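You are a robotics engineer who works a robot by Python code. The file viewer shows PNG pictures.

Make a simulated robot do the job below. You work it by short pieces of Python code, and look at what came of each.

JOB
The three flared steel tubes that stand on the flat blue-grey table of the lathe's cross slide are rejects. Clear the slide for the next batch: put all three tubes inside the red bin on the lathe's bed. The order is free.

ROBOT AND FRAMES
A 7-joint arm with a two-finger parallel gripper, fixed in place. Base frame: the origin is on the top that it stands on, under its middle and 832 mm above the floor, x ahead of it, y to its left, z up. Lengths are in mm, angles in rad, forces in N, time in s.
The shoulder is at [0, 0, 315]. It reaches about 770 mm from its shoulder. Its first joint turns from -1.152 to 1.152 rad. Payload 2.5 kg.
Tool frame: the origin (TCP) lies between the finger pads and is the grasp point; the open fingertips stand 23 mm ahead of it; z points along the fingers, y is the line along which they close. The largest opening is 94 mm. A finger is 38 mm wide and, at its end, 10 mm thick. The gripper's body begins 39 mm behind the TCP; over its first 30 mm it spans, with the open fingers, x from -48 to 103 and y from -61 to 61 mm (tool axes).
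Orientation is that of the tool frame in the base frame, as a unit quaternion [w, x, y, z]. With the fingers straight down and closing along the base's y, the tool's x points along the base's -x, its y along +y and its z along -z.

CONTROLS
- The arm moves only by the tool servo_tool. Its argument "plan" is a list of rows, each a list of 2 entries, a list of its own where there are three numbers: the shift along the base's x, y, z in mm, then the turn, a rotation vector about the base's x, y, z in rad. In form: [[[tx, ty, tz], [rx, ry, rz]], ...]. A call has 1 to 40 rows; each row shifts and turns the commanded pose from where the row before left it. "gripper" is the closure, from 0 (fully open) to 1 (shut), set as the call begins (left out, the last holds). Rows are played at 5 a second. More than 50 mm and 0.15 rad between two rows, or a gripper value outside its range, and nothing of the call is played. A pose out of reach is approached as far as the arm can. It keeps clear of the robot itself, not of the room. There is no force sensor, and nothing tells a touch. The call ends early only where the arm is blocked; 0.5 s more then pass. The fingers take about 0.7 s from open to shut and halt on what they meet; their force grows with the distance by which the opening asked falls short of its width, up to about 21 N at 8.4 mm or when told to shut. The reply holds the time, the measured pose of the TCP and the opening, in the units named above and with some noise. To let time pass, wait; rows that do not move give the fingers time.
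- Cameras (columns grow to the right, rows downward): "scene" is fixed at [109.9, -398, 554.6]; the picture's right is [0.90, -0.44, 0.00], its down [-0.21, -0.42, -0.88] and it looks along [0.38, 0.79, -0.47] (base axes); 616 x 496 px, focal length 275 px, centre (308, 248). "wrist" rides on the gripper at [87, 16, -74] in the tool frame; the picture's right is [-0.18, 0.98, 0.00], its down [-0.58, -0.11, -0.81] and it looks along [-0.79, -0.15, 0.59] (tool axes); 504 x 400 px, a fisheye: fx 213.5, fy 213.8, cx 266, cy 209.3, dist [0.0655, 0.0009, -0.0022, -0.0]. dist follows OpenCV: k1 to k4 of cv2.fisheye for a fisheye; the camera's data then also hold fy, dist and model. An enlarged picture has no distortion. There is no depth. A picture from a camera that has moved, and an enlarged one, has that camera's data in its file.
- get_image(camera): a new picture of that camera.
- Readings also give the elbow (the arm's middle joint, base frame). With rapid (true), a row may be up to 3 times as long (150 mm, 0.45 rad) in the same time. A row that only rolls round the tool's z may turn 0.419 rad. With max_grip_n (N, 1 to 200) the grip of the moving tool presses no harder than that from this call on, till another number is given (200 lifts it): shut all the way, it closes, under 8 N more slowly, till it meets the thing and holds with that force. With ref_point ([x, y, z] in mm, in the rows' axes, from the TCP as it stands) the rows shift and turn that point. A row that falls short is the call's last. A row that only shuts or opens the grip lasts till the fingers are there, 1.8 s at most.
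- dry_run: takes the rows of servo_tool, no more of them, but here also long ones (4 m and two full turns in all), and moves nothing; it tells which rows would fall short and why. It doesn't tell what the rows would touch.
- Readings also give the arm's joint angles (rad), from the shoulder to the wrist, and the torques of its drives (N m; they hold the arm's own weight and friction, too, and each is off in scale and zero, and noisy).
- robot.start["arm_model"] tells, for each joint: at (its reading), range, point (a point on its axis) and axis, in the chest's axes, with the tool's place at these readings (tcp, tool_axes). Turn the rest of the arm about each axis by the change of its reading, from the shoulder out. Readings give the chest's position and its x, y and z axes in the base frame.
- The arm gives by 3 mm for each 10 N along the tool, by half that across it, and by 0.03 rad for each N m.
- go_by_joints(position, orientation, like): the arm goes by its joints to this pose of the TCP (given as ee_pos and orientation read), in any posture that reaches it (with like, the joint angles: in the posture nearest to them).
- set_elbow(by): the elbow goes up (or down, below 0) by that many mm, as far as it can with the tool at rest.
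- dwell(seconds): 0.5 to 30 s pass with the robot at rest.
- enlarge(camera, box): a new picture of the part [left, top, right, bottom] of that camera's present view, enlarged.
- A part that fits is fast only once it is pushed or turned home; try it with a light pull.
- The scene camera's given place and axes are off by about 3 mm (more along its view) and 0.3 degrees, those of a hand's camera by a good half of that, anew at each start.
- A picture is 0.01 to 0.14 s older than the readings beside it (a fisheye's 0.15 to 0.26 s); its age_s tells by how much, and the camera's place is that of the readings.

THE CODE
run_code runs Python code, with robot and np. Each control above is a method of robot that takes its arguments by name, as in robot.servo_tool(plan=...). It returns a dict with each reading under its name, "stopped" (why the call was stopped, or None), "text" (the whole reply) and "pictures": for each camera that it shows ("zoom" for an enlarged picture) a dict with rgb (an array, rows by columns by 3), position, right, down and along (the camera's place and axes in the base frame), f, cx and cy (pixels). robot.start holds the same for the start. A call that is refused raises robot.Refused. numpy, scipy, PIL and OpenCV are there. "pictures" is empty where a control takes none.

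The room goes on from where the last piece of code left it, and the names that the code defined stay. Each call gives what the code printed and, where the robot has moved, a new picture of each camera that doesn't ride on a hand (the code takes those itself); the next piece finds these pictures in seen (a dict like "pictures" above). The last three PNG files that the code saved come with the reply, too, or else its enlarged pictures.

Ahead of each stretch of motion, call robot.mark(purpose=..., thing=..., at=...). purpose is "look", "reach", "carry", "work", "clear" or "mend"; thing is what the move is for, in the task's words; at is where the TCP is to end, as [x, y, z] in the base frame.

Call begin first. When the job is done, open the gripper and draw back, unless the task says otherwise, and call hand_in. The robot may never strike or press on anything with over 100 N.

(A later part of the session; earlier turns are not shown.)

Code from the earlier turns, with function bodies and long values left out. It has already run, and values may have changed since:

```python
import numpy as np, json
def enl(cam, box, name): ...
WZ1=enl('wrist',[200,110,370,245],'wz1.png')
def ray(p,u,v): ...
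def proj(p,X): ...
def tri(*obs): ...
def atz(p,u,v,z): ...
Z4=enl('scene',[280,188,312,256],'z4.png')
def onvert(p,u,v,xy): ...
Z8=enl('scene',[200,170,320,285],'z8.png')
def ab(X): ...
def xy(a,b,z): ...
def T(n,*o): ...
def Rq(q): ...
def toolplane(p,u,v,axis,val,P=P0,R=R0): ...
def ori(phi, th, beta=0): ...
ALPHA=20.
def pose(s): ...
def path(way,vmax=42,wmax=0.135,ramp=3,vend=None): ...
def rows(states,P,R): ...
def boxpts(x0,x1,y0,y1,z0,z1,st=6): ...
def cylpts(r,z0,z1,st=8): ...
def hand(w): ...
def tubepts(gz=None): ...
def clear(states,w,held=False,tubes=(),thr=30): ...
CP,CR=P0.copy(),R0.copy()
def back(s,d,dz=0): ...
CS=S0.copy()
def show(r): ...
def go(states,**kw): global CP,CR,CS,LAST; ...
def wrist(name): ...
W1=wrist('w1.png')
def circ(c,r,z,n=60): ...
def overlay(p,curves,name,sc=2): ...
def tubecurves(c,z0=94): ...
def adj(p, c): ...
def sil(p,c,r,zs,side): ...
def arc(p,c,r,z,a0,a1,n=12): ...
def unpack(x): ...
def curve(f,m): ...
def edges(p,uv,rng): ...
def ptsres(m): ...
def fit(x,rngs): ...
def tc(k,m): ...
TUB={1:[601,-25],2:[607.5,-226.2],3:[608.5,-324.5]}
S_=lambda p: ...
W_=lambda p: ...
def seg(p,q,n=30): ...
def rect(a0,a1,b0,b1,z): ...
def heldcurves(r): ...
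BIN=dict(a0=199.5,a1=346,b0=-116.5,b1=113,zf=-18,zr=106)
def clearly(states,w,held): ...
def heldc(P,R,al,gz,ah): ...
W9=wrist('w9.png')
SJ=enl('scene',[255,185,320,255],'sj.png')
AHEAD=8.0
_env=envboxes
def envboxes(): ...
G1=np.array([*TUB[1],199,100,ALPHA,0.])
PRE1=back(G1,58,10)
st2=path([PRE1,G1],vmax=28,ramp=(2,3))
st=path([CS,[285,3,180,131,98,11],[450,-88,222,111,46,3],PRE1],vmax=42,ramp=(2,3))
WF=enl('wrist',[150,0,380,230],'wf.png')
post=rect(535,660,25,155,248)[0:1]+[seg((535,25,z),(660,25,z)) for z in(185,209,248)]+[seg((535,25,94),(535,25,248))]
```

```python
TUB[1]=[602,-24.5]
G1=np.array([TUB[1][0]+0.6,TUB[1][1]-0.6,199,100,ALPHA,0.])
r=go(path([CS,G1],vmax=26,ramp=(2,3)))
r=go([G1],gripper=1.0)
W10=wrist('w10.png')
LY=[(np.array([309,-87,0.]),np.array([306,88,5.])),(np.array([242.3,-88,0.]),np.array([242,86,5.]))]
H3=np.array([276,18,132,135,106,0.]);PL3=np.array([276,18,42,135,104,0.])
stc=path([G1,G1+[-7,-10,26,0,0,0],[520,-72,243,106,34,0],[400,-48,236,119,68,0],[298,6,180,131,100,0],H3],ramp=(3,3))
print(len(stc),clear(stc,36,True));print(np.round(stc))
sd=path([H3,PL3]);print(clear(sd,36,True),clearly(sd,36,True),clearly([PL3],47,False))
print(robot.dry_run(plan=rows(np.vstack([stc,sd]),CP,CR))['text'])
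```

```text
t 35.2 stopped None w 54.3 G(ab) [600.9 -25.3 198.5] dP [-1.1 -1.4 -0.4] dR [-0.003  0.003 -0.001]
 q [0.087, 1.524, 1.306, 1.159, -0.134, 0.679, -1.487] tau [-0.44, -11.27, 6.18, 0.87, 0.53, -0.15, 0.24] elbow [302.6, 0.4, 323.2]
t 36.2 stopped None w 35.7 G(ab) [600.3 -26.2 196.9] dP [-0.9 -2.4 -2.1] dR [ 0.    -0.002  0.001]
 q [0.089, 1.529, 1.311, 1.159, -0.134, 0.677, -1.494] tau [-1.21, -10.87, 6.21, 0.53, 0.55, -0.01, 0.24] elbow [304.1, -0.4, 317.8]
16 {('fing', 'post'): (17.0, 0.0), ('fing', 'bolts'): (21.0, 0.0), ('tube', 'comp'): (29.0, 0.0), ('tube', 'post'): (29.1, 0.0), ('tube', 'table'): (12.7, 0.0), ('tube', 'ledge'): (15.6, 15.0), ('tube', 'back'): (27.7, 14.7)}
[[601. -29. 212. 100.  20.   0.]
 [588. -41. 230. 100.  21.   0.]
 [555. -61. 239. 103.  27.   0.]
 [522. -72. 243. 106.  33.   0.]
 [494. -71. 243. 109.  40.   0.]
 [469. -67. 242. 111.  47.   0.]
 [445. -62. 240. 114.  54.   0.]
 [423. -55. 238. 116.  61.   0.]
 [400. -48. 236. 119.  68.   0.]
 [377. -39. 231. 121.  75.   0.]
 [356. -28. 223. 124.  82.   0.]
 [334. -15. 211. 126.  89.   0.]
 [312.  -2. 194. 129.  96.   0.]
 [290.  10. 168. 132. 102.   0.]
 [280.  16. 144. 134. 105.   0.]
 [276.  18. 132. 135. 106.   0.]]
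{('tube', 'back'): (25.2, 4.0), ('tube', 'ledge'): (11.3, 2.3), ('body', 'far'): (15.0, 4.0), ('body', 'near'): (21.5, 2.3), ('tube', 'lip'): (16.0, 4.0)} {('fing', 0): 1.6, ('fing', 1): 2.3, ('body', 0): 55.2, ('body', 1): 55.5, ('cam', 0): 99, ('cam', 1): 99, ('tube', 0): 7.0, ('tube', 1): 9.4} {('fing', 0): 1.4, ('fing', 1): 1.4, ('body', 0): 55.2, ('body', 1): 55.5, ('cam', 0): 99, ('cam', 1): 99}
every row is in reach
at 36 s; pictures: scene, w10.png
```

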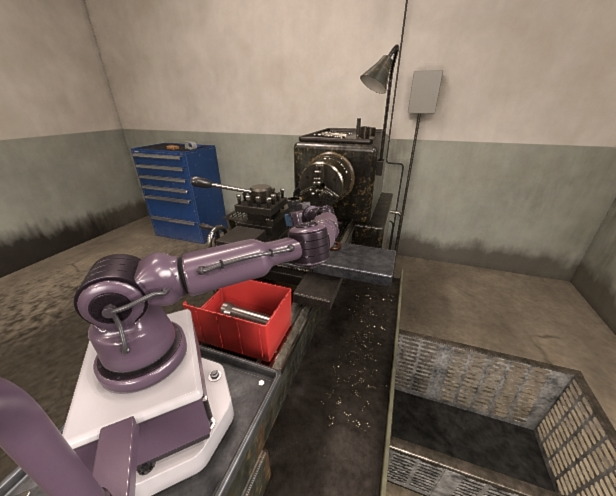

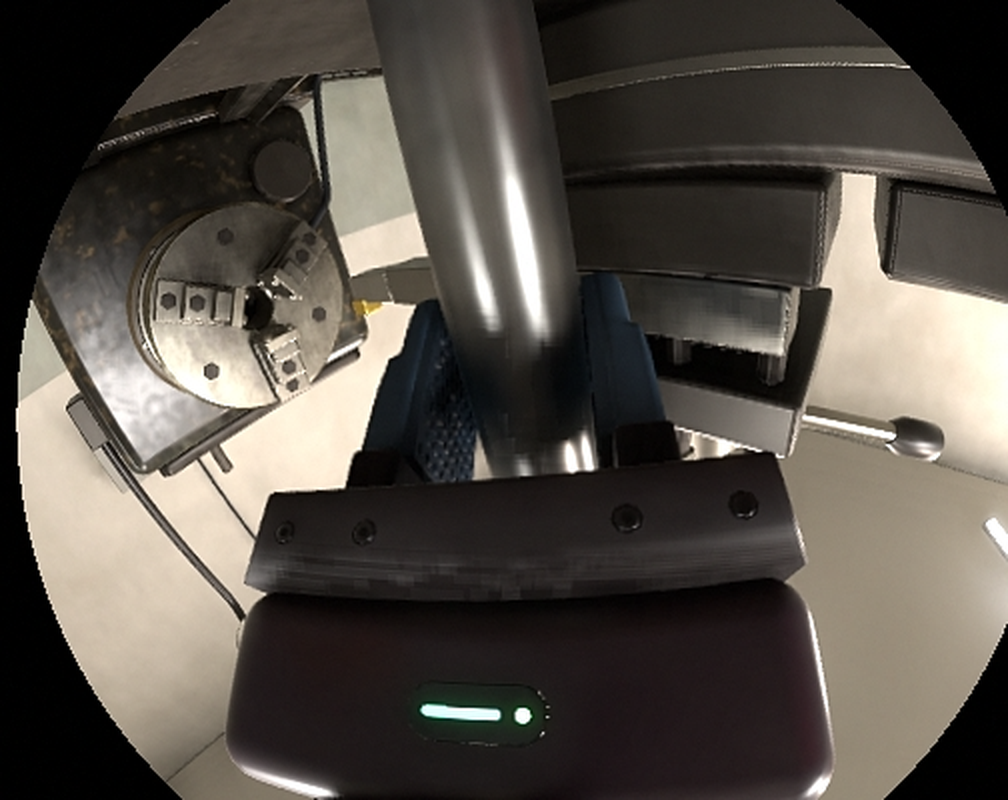

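```python
H3=np.array([277,22,132,135,106,0.]);PL3=np.array([277,22,43,135,104,0.])
stc=path([G1,G1+[-7,-10,26,0,0,0],[520,-72,243,106,34,0],[400,-48,236,119,68,0],[298,8,180,131,100,0],H3],ramp=(3,3))
robot.mark(purpose='carry',thing='last flared steel tube into the red bin',at=pose(PL3)[0].round(1).tolist())
r=go(stc)
Pm=np.array(LAST['ee_pos']);Rm=Rq(LAST['orientation'])
W11=wrist('w11.png')
SK=enl('scene',[170,220,320,370],'sk.png')
B=BIN;cur=rect(B['a0'],B['a1'],B['b0'],B['b1'],106)
overlay(S_(SK),cur+heldc(Pm,Rm,20,103,9),'o1.png')
overlay(W_(W11),cur+[seg(*l) for l in LY]+heldc(Pm,Rm,20,103,9)[1:5],'o2.png')
```

```text
t 40.0 stopped None w 35.5 G(ab) [275.6  18.5 130.7] dP [ 1.5 -3.5 -1.3] dR [ 0.003 -0.    -0.002]
 q [-0.342, 0.586, 0.761, 2.339, -1.079, 0.773, -0.372] tau [-1.15, -6.68, 2.21, -0.7, -0.28, 0.57, 0.25] elbow [162.6, 77.9, 554.2]
sk.png {'position': [109.8, -398.0, 554.6], 'right': [0.8999, -0.4361, 0.0], 'down': [-0.2056, -0.4242, -0.8819], 'along': [0.3846, 0.7937, -0.4714], 'f': 908.0, 'cx': 516.3, 'cy': 92.6, 'age_s': 0.1} (496, 616, 3)
at 40 s; pictures: scene, sk.png, o1.png, o2.png
```

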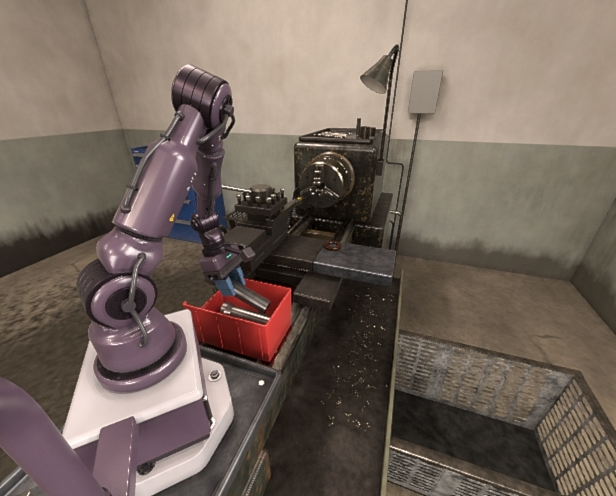

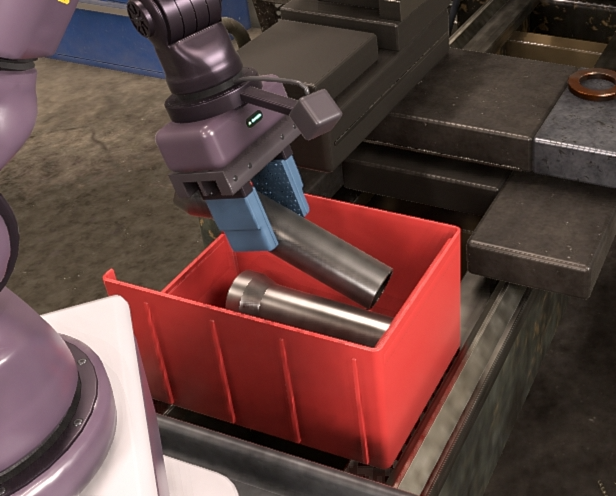

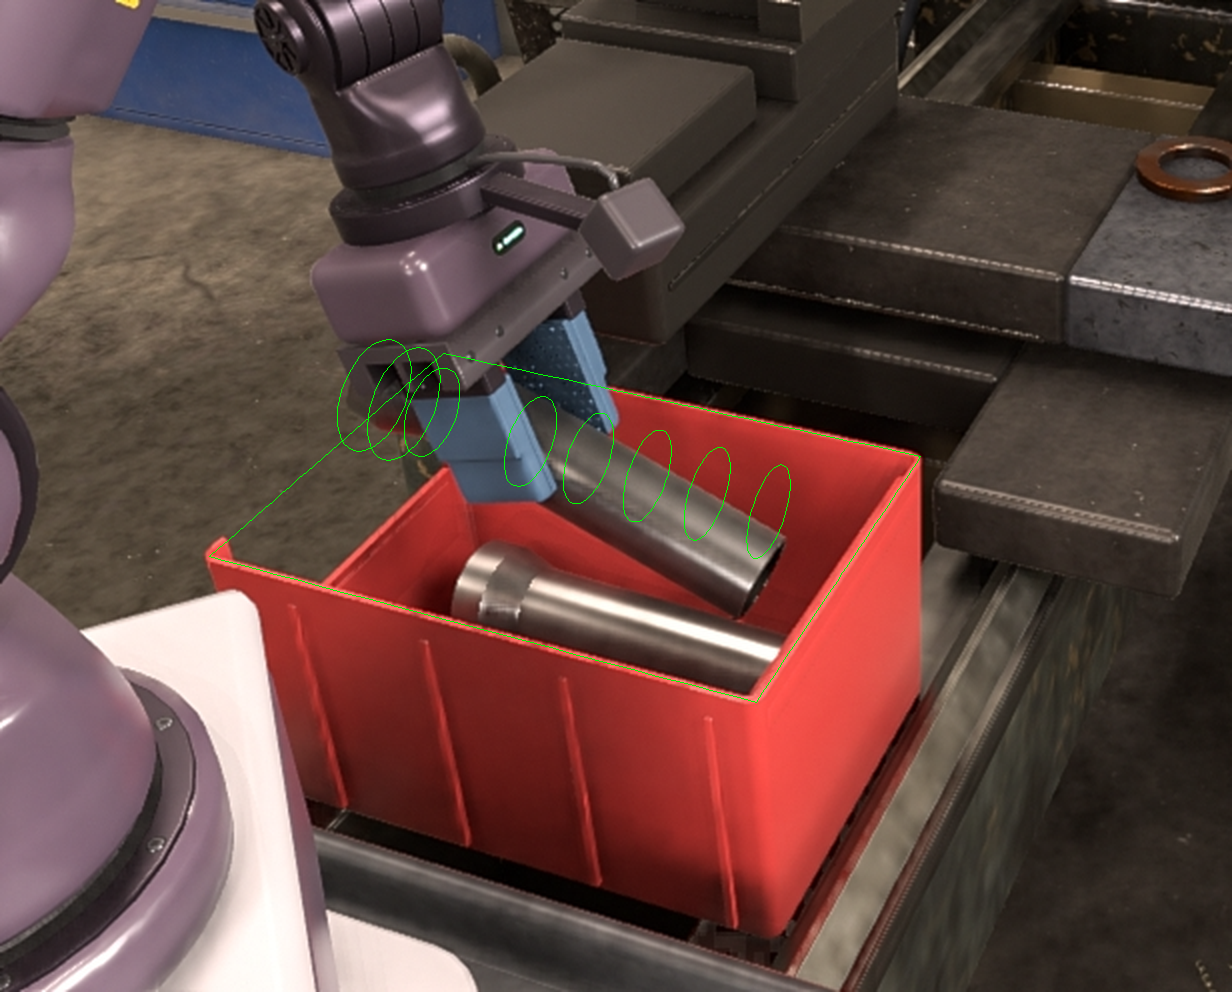

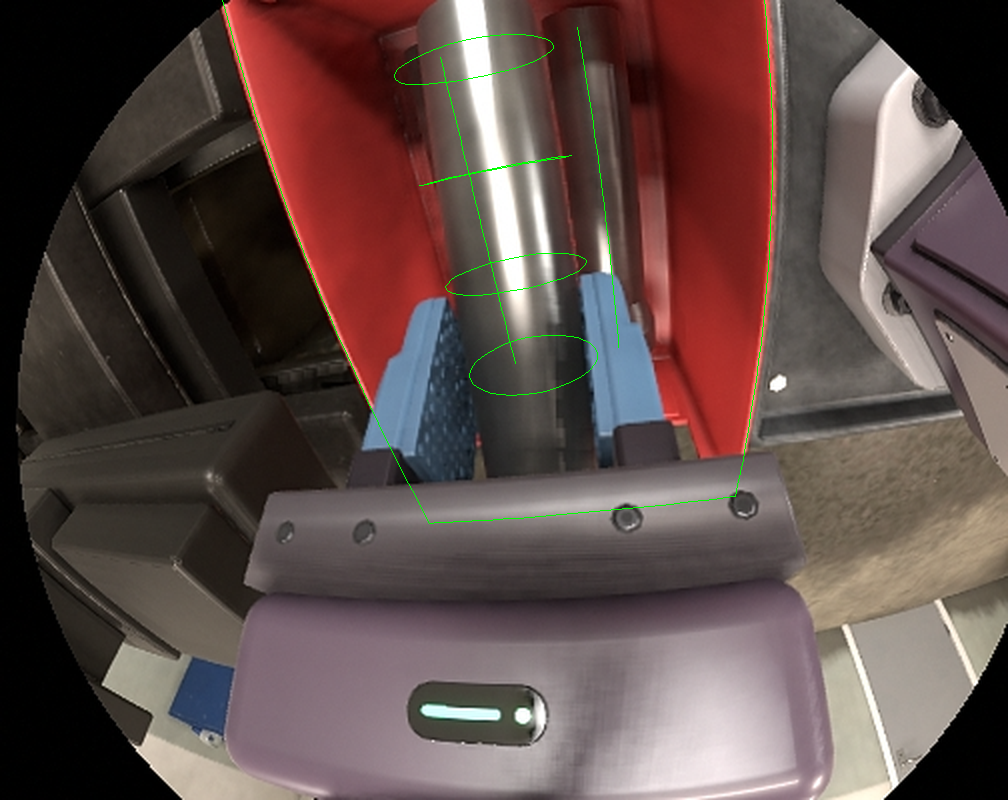

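```python
f=toolplane(S_(SK),381,288,1,0,Pm,Rm);print('foot',f,np.degrees(np.arctan2(f[2]-9,f[0])),ab(Pm+Rm@f))
PL3=np.array([276.5,23,44,135,111,0.])
std=path([CS,PL3],vmax=26,ramp=(2,4));print(np.round(std[:,2]),clear(std,36,False,thr=20),clearly(std,36,False))
r=go(std)
W12=wrist('w12.png')
SL=enl('scene',[170,250,320,370],'sl.png')
```

```text
foot [82.7  0.  74.7] 38.4649542176654 [275.5 -79.3  89.2]
[121.  99.  77.  60.  49.  44.] {('body', 'far'): (14.4, 2.7)} {('fing', 0): 1.8, ('fing', 1): 2.7, ('body', 0): 49.4, ('body', 1): 49.8, ('cam', 0): 99, ('cam', 1): 99}
t 41.4 stopped None w 35.5 G(ab) [275.5  21.   43.9] dP [ 0.8 -2.1 -0.1] dR [ 0.002  0.004 -0.004]
 q [-0.592, 0.89, 0.515, 2.253, -1.417, 0.761, -0.016] tau [-1.26, -8.48, 2.27, 0.5, -0.05, 0.59, 0.17] elbow [195.6, 148.9, 484.9]
sl.png {'position': [109.8, -398.0, 554.6], 'right': [0.8999, -0.4361, 0.0], 'down': [-0.2056, -0.4242, -0.8819], 'along': [0.3846, 0.7937, -0.4714], 'f': 1127.7, 'cx': 566.7, 'cy': -6.6, 'age_s': 0.082} (496, 616, 3)
at 41 s; pictures: scene, w12.png, sl.png
```

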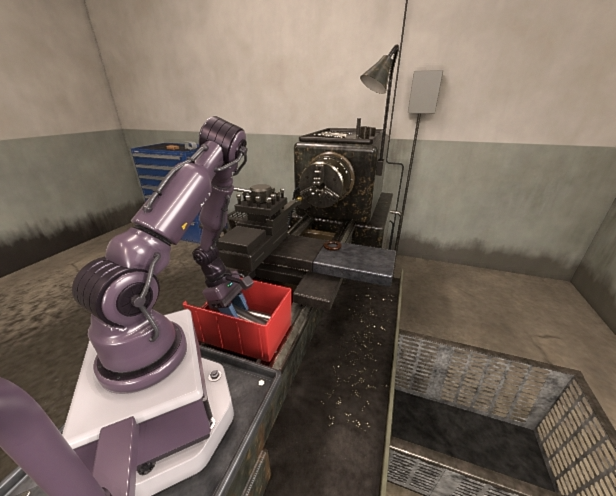

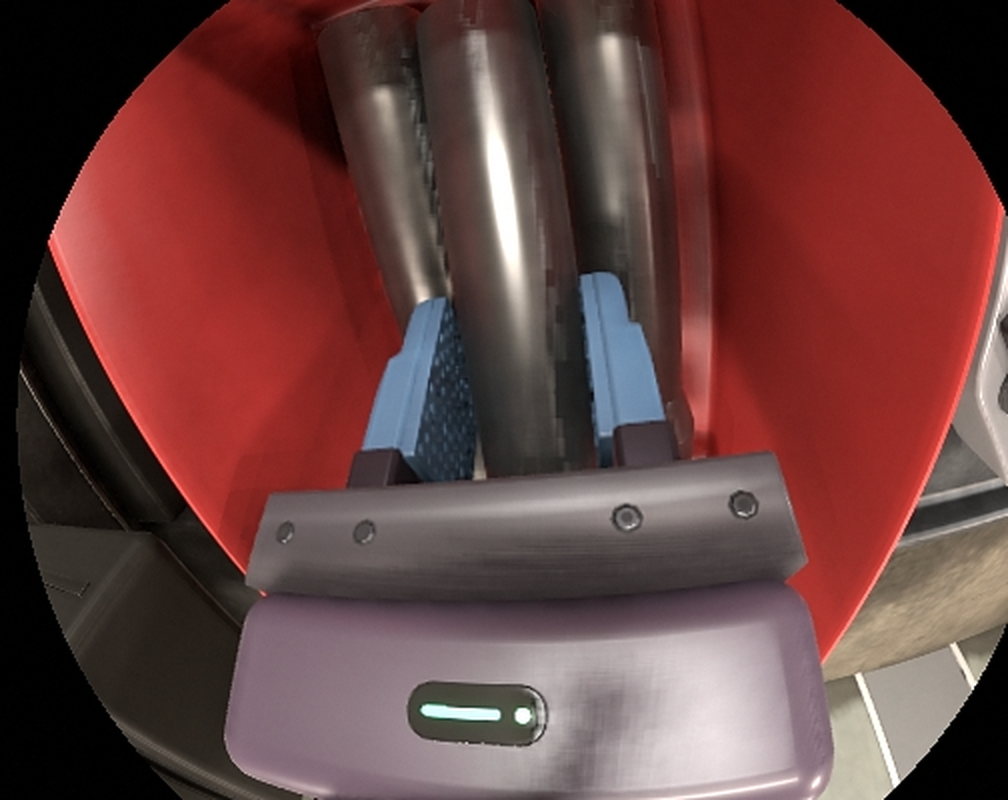

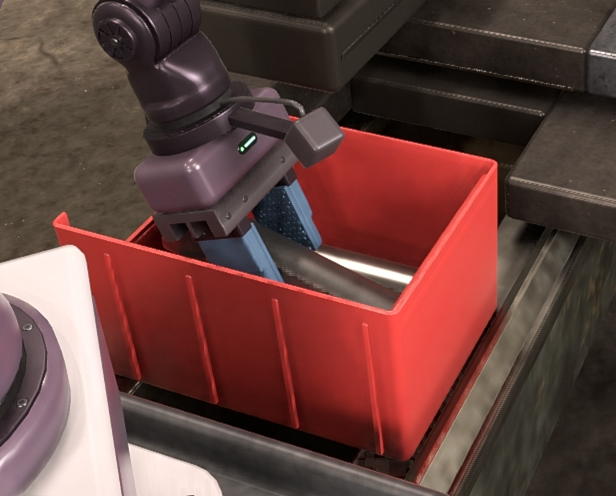

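```python
U3=np.array([275,20,140,135,108,0.]);END=np.array([290,0,250,135,100,0.])
stu=path([PL3,U3,END],vmax=40,ramp=(3,3));print(np.round(stu[:,2]),clear(stu,60,thr=20))
robot.mark(purpose='clear',thing='last flared steel tube',at=pose(END)[0].round(1).tolist())
r=go([PL3],gripper=0.38)
k=int(np.argmax(stu[:,2]>135))+1
r=go(stu[:k])
r=go(stu[k:],gripper=0.0)
W13=wrist('w13.png')
SM=enl('scene',[170,250,320,370],'sm.png')
SN=enl('scene',[200,160,420,320],'sn.png')
```

```text
[ 56.  79. 114. 149. 183. 217. 239. 250.] {('body', 'far'): (15.0, 0.0)}
t 42.0 stopped None w 58.4 G(ab) [275.7  21.1  44.2] dP [ 0.9 -1.9  0.2] dR [ 0.002  0.004 -0.004]
 q [-0.592, 0.888, 0.515, 2.253, -1.419, 0.761, -0.016] tau [-1.29, -6.46, 1.79, 0.5, -0.1, 0.45, 0.2] elbow [195.6, 153.4, 489.9]
t 43.3 stopped None w 58.4 G(ab) [275.6  19.4 148.7] dP [ 0.4  0.3 -0. ] dR [ 0.003 -0.001 -0.001]
 q [-0.349, 0.517, 0.77, 2.339, -0.997, 0.801, -0.438] tau [-1.31, -5.18, 1.65, -0.83, -0.15, 0.46, 0.17] elbow [149.4, 74.8, 564.1]
t 44.5 stopped None w 93.6 G(ab) [289.   -1.4 249.1] dP [ 0.3 -1.7 -0.9] dR [ 0.002  0.002 -0.002]
 q [0.15, 0.183, 1.108, 2.239, -0.433, 0.897, -1.115] tau [-1.26, -2.94, 1.34, -2.56, -0.22, 0.2, 0.24] elbow [70.6, 15.3, 606.1]
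sm.png {'position': [109.8, -398.0, 554.6], 'right': [0.8999, -0.4361, 0.0], 'down': [-0.2055, -0.4242, -0.8819], 'along': [0.3846, 0.7937, -0.4714], 'f': 1127.7, 'cx': 566.7, 'cy': -6.6, 'age_s': 0.094} (496, 616, 3)
sn.png {'position': [109.8, -398.0, 554.6], 'right': [0.8999, -0.4361, 0.0], 'down': [-0.2055, -0.4242, -0.8819], 'along': [0.3846, 0.7937, -0.4714], 'f': 768.9, 'cx': 302.4, 'cy': 270.4, 'age_s': 0.094} (496, 616, 3)
at 44 s; pictures: scene, w13.png, sm.png, sn.png
```

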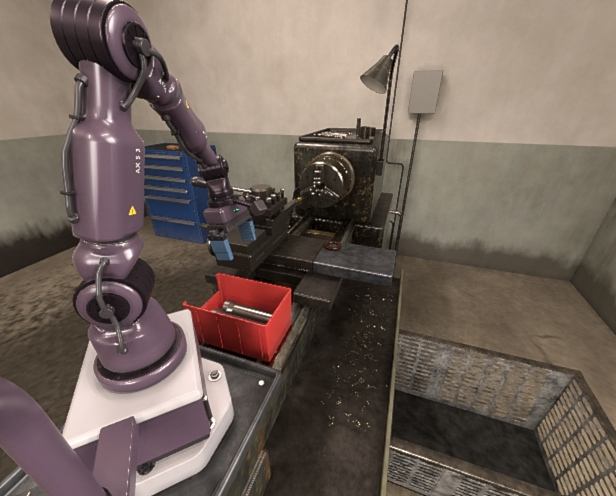

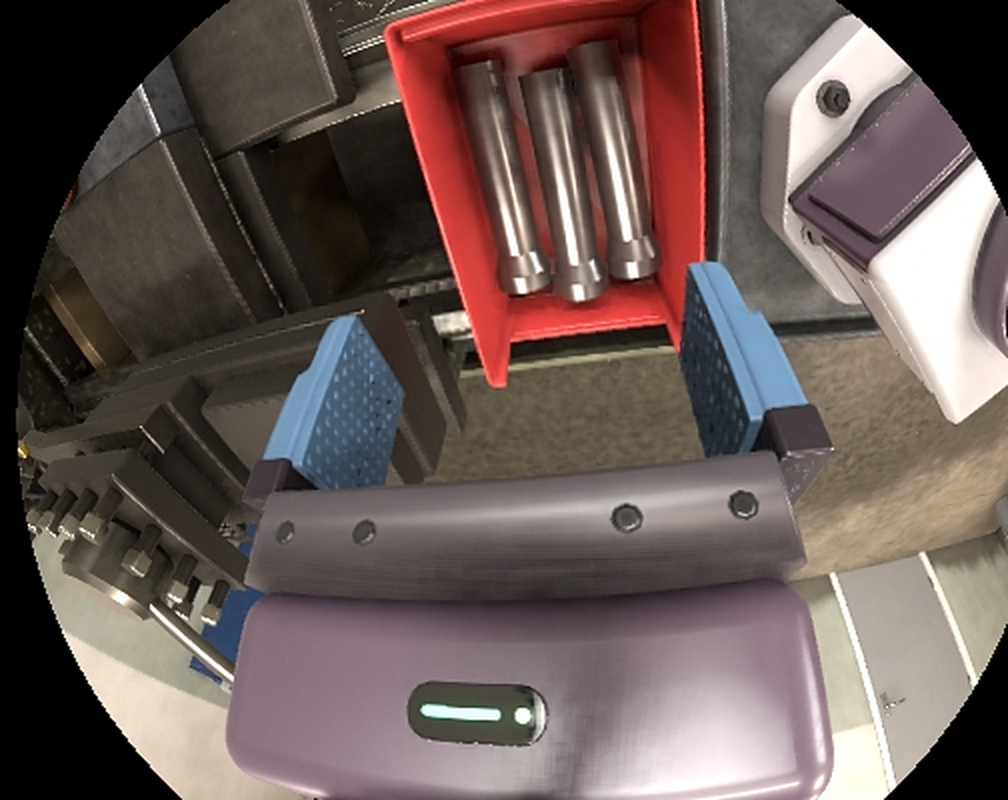

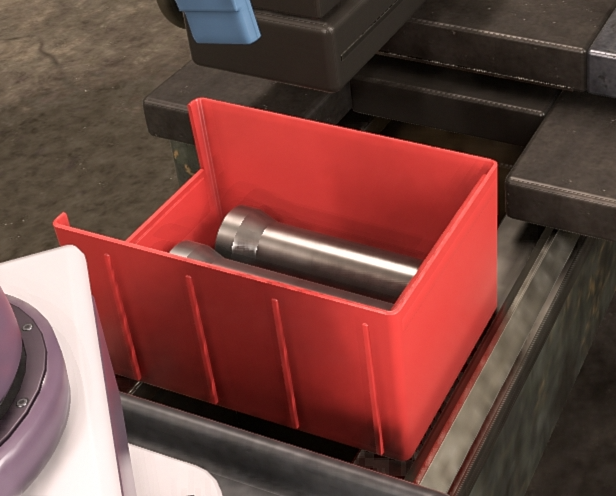

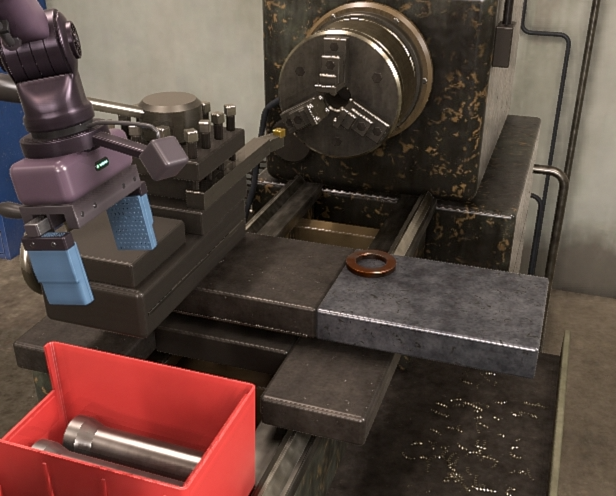

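Request:
hand_in()

```text
Handed in.
```

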